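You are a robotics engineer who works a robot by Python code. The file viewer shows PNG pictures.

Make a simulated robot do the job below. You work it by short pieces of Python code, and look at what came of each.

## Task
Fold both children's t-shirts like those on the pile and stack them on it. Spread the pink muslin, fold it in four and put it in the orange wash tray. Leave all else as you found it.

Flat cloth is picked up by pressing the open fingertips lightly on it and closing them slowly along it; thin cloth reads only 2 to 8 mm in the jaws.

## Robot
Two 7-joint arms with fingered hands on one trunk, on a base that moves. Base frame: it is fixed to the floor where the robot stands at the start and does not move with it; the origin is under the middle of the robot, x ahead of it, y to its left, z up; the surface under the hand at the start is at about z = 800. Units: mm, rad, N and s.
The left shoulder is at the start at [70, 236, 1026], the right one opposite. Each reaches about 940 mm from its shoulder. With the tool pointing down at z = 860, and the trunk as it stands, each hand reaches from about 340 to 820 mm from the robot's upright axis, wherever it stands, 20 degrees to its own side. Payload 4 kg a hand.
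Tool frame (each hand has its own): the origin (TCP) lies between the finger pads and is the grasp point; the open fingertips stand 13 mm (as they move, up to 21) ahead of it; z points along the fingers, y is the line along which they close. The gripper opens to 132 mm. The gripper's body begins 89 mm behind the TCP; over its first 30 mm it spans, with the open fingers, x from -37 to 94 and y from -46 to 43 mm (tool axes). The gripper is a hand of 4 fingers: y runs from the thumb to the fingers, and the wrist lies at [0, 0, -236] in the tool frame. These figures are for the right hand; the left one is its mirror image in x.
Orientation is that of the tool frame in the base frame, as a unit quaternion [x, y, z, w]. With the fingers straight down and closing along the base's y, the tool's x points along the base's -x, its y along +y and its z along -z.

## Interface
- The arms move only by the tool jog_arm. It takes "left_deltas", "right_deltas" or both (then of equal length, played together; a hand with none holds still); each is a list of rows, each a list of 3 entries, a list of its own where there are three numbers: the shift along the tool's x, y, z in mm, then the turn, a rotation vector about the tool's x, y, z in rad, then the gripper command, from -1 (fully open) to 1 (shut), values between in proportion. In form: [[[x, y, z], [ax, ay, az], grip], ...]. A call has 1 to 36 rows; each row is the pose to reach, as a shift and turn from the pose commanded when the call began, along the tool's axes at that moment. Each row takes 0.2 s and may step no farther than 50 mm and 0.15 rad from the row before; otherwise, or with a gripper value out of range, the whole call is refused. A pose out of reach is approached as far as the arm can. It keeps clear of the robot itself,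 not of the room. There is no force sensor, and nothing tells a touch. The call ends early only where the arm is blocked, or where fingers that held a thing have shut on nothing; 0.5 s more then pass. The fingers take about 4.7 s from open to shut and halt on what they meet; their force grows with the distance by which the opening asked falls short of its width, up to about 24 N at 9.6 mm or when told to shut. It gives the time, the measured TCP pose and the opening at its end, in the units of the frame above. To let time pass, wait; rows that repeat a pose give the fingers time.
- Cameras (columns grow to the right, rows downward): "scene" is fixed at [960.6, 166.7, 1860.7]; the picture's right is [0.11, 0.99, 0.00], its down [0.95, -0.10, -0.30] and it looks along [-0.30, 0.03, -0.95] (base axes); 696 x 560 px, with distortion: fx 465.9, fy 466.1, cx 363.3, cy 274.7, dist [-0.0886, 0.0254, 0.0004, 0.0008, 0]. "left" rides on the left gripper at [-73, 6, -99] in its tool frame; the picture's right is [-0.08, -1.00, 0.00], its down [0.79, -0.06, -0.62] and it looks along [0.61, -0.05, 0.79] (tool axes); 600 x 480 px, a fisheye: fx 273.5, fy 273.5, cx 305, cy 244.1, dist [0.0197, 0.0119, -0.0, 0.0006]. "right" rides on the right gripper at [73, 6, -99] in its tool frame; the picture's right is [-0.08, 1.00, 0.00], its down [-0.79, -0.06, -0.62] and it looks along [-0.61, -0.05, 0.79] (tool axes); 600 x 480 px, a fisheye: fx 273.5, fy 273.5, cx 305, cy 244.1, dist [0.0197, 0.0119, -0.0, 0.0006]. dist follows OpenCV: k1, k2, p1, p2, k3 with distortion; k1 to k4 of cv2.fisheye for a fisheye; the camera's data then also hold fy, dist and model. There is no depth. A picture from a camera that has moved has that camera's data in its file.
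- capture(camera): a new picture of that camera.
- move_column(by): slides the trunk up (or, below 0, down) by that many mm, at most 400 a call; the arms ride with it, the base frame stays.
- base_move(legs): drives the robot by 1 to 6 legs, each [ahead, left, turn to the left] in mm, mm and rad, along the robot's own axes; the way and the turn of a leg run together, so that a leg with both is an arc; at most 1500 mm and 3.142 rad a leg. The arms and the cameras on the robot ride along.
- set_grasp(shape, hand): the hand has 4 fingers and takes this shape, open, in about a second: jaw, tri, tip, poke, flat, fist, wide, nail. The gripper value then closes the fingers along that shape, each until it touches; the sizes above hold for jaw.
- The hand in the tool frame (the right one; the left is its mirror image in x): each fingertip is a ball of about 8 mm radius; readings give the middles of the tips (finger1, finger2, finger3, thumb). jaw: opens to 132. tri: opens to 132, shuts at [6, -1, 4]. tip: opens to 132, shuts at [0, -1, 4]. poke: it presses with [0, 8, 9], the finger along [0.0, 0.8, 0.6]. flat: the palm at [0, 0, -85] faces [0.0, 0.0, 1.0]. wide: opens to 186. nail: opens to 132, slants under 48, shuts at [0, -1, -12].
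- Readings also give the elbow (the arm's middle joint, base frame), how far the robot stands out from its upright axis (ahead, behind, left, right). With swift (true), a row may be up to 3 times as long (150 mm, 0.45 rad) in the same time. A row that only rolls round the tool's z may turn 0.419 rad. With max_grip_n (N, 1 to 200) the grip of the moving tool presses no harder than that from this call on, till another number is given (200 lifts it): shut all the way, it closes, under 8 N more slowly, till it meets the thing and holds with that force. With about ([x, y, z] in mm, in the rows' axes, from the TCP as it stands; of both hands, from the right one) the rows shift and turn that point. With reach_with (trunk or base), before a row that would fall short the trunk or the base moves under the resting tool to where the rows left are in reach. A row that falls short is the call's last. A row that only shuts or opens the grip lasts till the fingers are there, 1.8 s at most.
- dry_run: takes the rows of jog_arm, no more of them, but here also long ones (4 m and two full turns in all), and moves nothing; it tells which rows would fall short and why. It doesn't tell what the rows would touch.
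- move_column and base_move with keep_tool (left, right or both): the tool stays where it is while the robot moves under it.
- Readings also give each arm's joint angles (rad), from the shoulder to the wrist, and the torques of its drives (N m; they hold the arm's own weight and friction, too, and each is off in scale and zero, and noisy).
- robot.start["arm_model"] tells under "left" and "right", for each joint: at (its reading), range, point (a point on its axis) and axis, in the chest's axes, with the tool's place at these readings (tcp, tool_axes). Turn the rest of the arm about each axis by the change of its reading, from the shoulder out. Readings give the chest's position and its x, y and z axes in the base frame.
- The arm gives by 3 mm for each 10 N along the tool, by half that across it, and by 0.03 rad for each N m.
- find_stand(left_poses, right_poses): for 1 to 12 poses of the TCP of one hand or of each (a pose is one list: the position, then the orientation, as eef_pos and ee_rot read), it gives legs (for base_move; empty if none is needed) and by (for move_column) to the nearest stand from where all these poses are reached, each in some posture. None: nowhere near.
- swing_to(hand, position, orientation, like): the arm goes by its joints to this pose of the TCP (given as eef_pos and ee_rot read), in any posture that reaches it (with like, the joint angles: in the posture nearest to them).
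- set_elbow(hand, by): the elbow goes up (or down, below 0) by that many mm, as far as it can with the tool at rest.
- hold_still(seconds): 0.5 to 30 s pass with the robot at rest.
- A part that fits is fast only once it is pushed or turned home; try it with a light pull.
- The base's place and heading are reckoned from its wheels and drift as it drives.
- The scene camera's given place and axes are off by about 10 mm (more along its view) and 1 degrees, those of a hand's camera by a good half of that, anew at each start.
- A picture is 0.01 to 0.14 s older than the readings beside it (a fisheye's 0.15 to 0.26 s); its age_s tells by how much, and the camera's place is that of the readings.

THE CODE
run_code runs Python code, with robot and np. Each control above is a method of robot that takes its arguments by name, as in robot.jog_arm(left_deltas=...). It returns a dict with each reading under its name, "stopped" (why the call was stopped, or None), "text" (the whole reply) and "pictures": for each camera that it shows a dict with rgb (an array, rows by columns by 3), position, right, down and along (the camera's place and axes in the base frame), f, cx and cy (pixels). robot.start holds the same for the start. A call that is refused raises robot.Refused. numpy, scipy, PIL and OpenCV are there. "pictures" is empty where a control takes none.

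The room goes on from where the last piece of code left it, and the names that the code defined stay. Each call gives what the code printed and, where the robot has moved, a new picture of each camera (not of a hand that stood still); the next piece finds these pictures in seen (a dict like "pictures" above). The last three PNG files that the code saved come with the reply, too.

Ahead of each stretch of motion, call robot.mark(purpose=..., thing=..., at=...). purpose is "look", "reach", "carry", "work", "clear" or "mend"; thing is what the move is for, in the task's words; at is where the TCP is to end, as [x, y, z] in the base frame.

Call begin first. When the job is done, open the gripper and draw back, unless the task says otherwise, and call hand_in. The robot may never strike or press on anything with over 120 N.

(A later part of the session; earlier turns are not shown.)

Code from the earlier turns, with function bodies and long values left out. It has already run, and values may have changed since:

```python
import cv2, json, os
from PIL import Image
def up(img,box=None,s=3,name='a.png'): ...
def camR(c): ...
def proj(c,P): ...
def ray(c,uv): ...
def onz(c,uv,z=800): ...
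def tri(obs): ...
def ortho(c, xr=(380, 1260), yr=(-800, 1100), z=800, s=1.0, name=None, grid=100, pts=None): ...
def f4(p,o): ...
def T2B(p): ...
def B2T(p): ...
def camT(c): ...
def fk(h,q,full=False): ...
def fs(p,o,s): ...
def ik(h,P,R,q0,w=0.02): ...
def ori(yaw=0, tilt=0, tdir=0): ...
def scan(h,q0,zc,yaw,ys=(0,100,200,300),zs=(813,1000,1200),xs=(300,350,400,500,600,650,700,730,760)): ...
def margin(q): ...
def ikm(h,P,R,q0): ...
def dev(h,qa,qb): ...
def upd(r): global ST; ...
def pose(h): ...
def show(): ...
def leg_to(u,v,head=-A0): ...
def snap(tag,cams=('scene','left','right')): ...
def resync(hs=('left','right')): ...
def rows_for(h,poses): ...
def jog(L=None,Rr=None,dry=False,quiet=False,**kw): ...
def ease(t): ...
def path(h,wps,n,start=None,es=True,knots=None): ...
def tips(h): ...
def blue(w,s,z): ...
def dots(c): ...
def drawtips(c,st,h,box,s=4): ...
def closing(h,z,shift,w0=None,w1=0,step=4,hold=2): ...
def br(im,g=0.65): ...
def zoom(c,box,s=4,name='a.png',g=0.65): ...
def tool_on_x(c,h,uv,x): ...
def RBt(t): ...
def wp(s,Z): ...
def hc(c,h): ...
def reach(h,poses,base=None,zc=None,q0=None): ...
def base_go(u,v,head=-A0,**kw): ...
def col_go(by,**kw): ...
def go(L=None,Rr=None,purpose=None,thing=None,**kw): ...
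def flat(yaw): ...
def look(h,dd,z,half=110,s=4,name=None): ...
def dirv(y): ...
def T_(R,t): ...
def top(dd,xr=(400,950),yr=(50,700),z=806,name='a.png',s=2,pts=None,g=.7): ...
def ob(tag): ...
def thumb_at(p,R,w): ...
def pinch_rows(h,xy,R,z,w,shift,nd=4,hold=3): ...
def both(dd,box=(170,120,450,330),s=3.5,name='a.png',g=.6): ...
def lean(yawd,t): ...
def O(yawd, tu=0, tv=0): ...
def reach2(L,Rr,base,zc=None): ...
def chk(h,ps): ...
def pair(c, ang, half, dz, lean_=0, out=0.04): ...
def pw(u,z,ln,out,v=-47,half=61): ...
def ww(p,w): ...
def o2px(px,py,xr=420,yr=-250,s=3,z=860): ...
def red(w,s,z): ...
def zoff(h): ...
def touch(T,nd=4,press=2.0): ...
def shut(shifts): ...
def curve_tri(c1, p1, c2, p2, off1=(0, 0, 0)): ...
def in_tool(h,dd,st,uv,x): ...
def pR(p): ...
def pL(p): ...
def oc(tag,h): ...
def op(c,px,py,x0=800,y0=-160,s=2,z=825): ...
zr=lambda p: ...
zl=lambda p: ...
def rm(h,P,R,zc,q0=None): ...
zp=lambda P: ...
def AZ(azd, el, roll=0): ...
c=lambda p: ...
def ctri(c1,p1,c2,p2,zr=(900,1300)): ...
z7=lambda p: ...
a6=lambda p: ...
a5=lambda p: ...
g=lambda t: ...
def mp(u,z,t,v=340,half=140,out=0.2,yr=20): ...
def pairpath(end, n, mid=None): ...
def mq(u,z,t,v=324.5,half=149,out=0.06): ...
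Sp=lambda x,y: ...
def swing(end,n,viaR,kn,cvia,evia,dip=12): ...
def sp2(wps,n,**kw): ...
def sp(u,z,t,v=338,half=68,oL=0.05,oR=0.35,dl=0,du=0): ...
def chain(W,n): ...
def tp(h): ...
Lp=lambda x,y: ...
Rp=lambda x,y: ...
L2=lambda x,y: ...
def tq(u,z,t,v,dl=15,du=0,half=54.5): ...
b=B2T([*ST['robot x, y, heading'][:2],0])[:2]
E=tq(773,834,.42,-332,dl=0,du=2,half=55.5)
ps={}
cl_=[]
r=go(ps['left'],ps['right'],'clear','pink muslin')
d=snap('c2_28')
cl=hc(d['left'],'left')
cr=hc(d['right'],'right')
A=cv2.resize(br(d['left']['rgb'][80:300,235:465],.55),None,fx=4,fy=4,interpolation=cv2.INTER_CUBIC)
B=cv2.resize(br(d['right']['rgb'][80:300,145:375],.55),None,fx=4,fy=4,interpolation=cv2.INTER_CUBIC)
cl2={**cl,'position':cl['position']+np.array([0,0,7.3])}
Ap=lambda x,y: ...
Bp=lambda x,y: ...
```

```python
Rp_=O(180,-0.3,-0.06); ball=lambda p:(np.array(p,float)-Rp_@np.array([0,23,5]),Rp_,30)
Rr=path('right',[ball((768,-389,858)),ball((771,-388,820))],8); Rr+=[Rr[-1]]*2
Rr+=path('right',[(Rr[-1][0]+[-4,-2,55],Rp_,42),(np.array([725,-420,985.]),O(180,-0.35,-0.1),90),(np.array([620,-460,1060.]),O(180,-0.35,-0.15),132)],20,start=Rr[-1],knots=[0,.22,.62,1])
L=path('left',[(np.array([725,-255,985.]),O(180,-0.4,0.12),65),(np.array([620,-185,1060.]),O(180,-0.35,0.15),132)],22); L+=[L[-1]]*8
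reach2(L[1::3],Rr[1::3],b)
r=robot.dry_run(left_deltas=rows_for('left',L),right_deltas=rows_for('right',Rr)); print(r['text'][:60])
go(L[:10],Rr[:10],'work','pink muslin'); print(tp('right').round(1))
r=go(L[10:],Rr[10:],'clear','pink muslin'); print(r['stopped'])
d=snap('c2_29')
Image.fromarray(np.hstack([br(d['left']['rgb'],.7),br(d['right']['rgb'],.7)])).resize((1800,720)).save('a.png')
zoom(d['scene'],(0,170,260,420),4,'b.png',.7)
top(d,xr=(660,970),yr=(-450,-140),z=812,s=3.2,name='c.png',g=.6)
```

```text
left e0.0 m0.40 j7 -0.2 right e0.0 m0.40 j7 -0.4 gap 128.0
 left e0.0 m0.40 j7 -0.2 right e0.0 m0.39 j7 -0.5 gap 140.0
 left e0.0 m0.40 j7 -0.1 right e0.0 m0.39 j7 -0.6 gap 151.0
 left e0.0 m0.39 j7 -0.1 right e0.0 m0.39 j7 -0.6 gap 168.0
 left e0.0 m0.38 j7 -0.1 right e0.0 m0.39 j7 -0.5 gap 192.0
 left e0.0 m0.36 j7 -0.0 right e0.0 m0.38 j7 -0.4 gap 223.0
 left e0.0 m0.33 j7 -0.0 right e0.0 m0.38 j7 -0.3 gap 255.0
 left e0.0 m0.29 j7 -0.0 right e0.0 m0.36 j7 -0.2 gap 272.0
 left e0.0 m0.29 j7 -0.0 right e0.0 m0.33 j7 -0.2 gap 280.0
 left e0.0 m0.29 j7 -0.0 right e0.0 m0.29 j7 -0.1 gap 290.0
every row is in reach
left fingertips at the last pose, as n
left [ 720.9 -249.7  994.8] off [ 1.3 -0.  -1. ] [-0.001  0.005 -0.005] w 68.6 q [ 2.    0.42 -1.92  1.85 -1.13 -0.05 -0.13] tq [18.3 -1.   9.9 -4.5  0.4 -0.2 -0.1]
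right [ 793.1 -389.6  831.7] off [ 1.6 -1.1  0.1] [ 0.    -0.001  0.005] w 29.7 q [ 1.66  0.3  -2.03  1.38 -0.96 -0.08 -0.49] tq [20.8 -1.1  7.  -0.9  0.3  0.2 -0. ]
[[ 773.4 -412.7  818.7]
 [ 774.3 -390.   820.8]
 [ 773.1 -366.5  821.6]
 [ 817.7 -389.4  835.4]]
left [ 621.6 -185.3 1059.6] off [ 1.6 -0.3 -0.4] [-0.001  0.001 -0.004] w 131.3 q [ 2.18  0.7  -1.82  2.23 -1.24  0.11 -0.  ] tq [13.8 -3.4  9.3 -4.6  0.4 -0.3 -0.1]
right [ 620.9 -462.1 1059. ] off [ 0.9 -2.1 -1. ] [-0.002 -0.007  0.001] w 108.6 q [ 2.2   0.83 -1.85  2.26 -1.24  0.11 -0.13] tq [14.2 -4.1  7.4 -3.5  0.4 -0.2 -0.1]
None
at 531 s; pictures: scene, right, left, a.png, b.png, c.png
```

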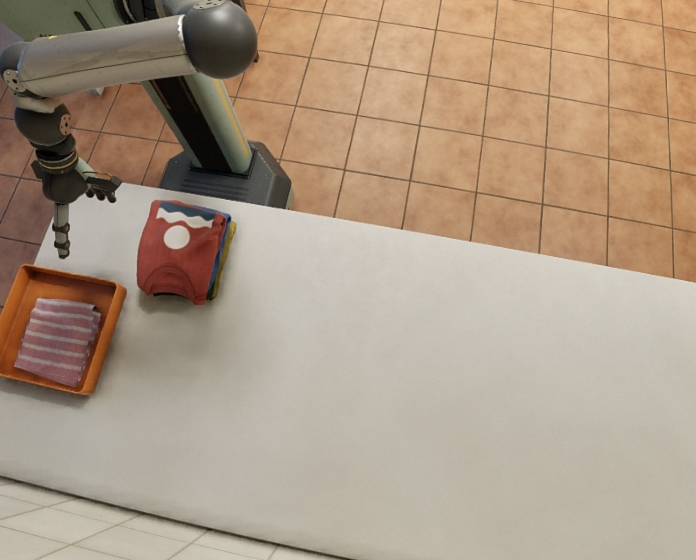

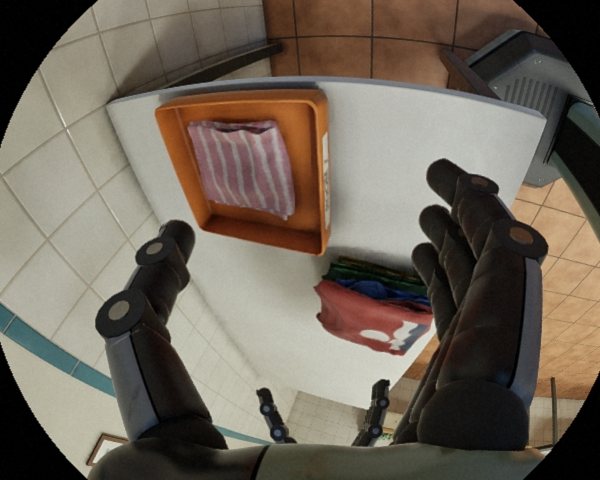

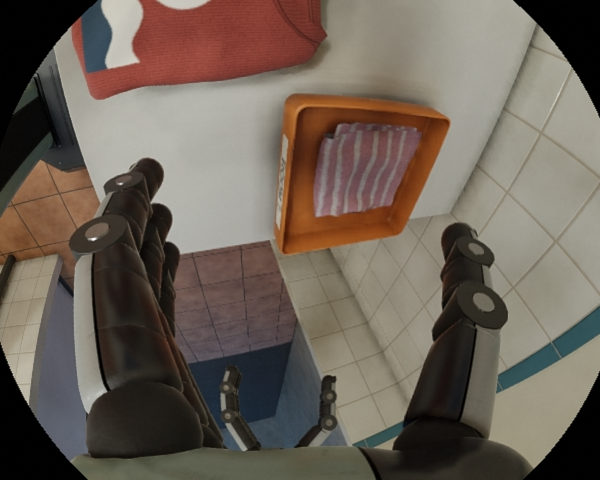

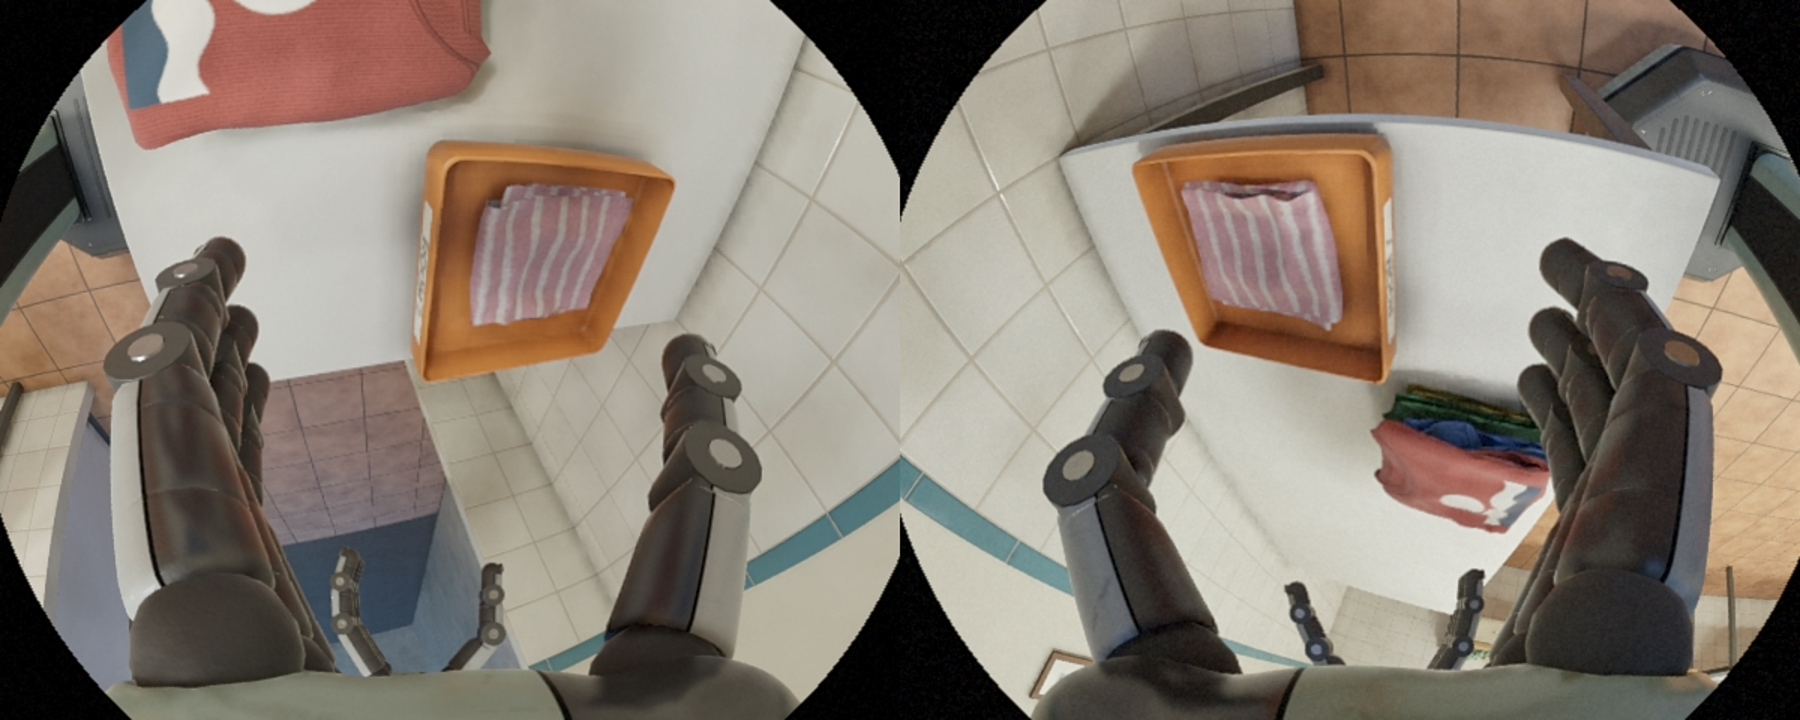

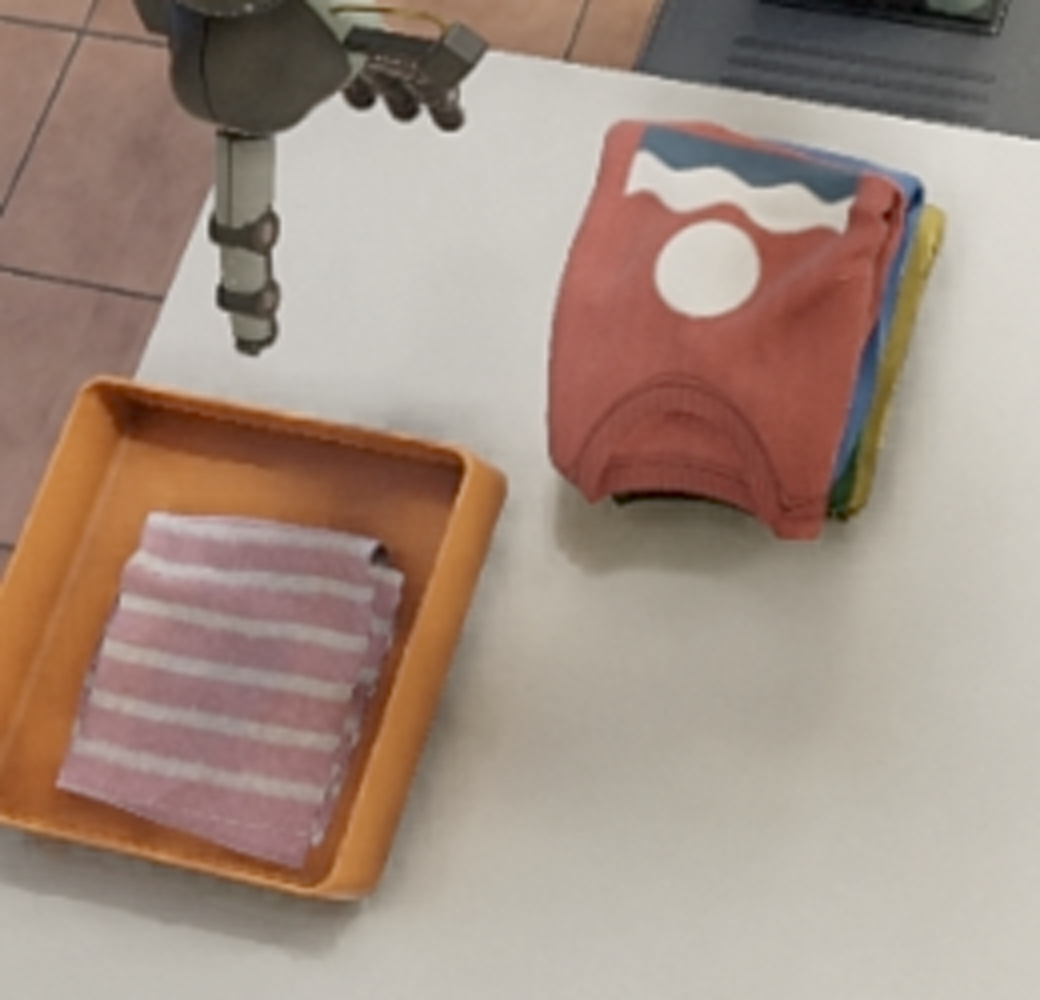

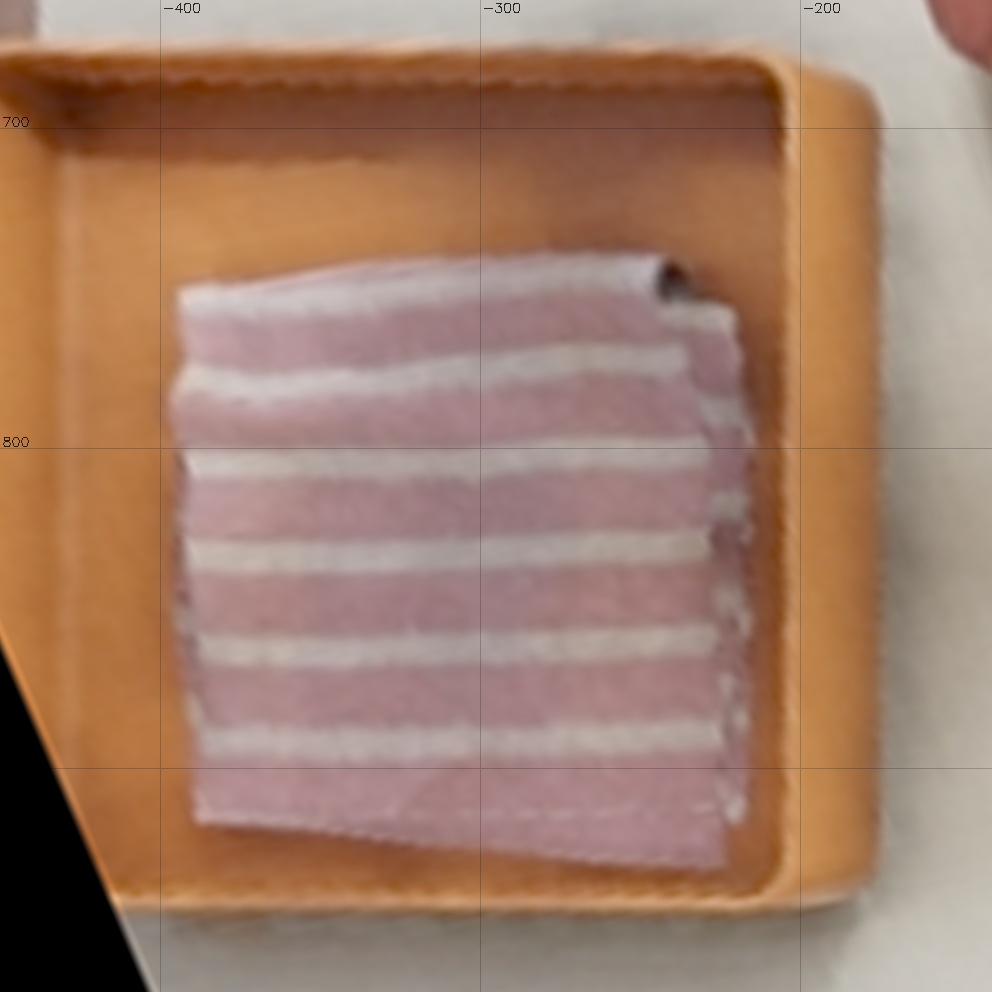

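```python
s0=robot.start['pictures']['scene']['rgb']; s1=d['scene']['rgb']
Image.fromarray(np.hstack([s0,s1])).resize((1810,728)).save('a.png')
c=lambda im:cv2.resize(br(im[180:410,0:260],.7),None,fx=3.5,fy=3.5,interpolation=cv2.INTER_CUBIC)
Image.fromarray(np.hstack([c(s0),c(s1)])).save('b.png')
zoom(d['right'],(140,70,450,370),4,'c.png',.6)
show()
```

```text
left T [ 621.6 -185.3 1059.6] w 131.3 q [ 2.18  0.7  -1.82  2.23 -1.24  0.11 -0.  ] z [ 0.34  -0.149 -0.929] y [-0.94  -0.022 -0.34 ]
right T [ 620.9 -462.1 1059. ] w 108.6 q [ 2.2   0.83 -1.85  2.26 -1.24  0.11 -0.13] z [ 0.348  0.145 -0.926] y [-0.937  0.024 -0.348]
base [38.4, -324.9, -0.302] chest [42.3, -323.6, 1220.6] t 530.4
at 531 s; pictures: a.png, b.png, c.png
```

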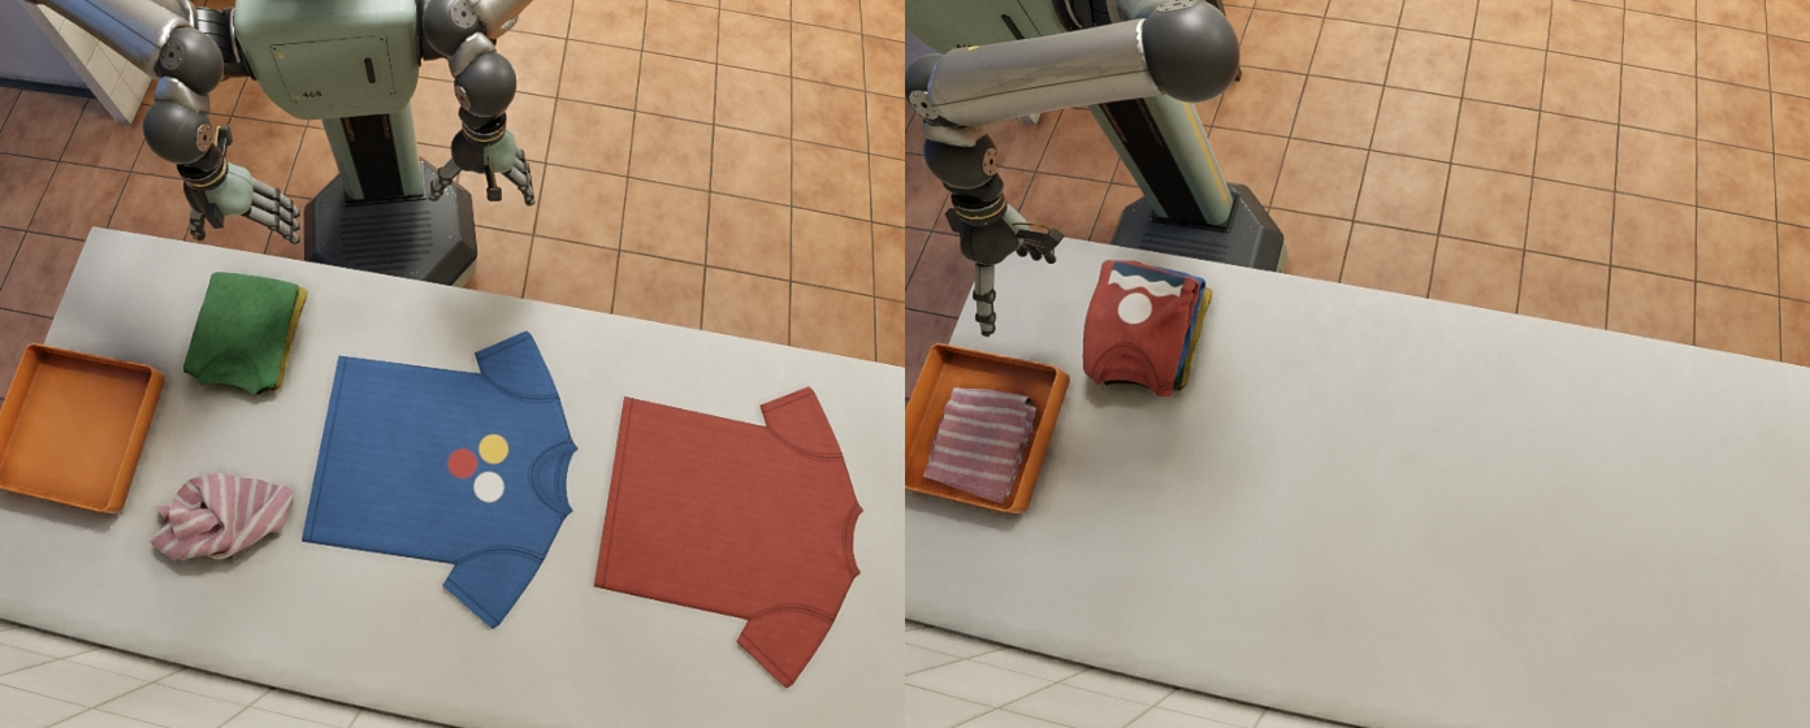

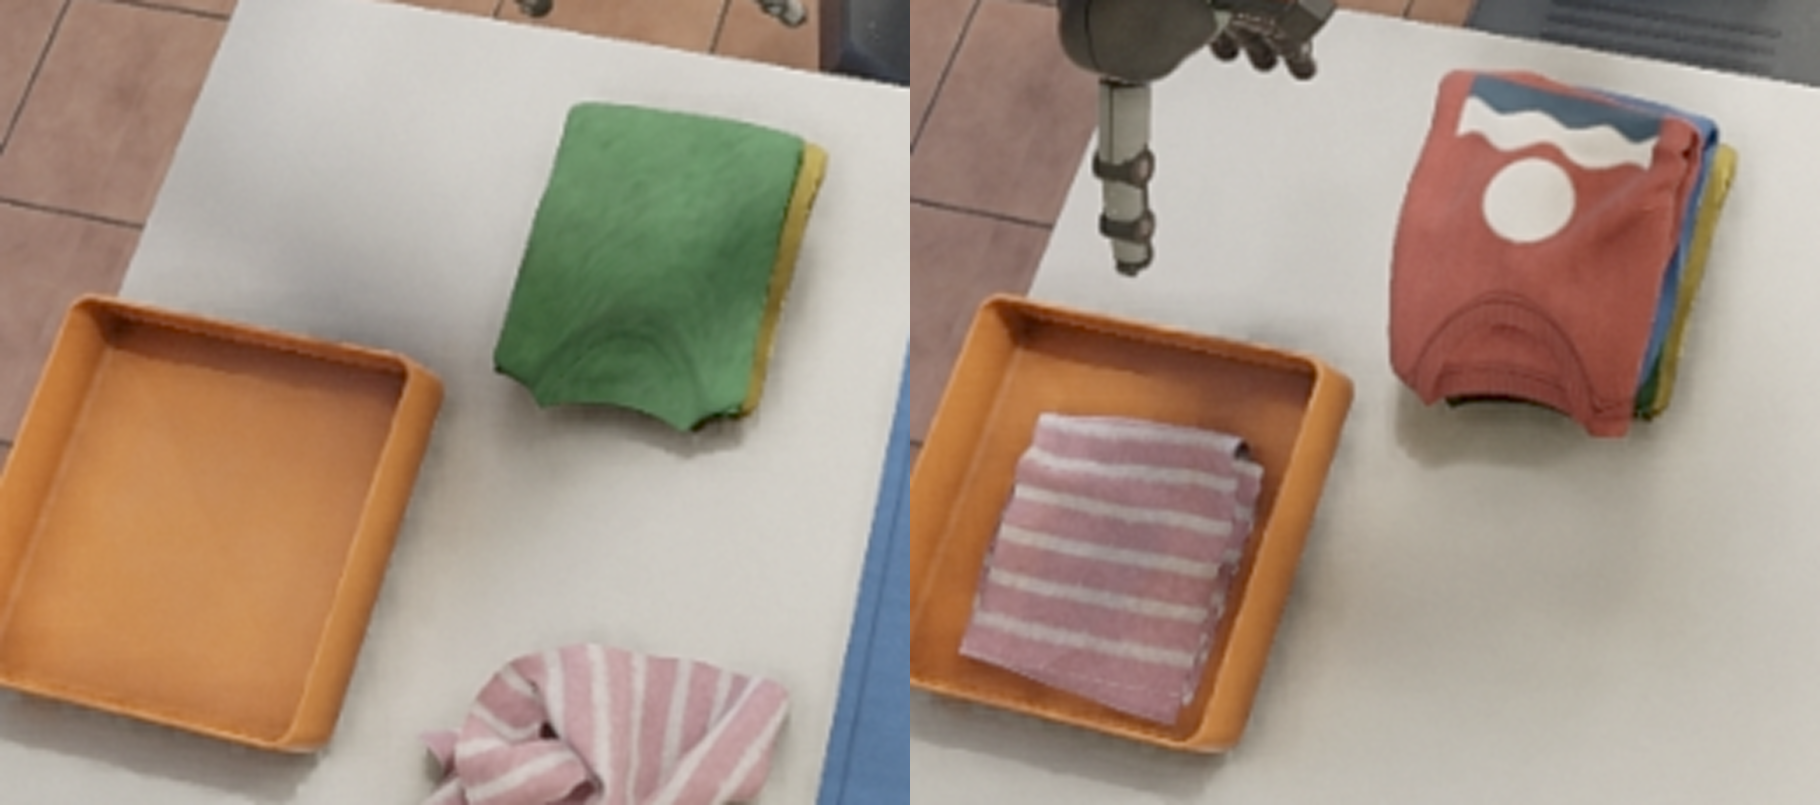

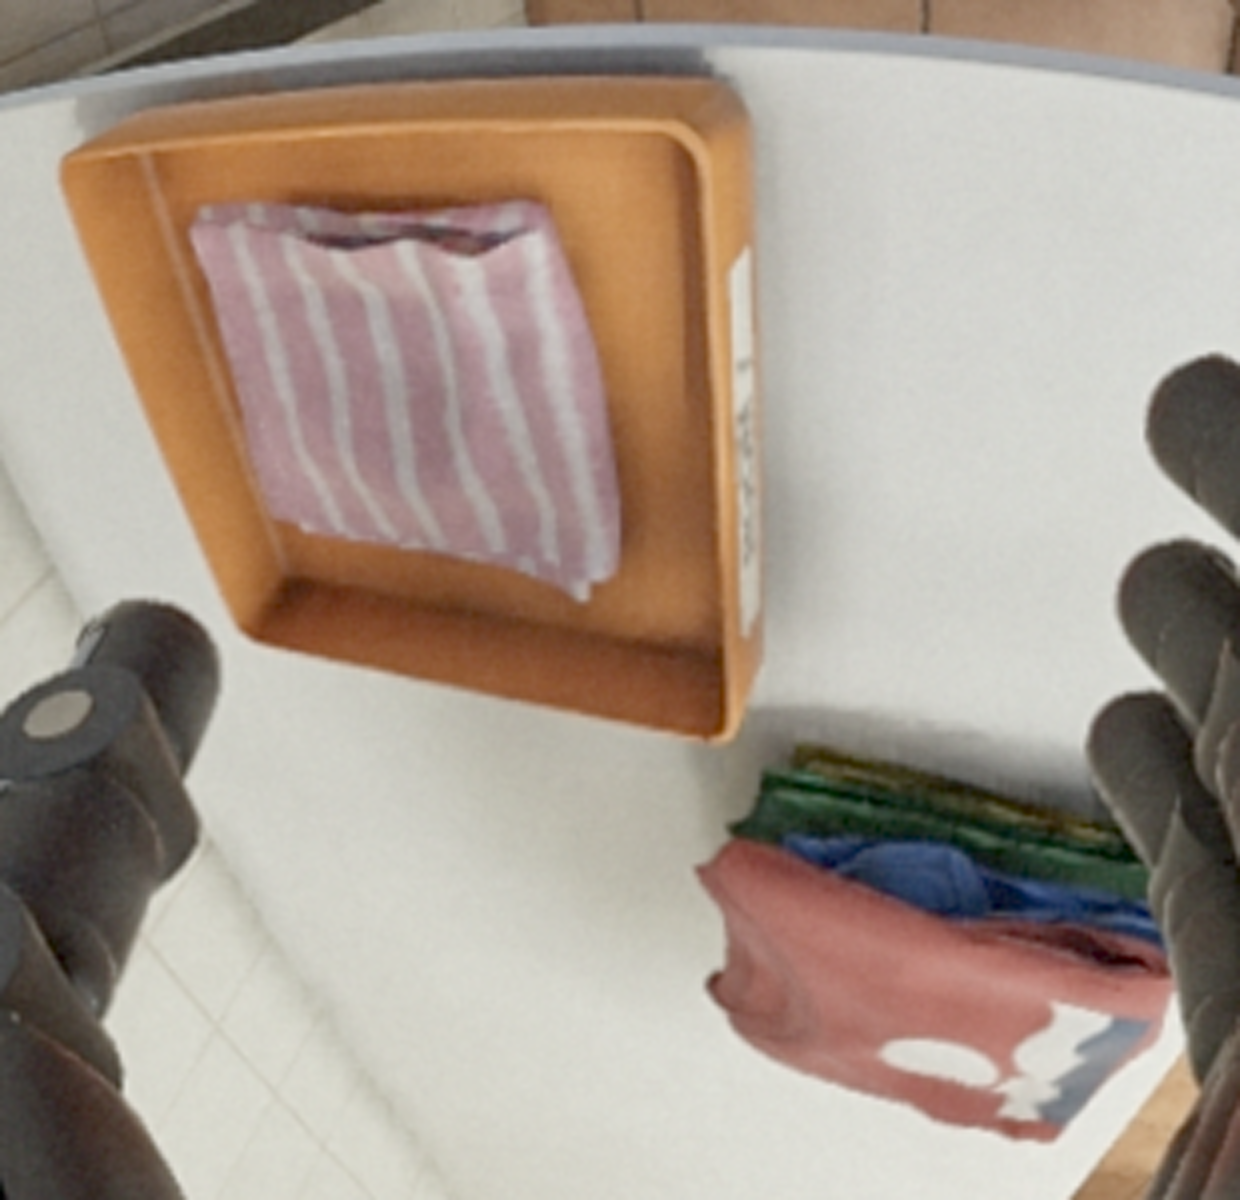

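Request:
hand_in()

```text
Handed in.
```

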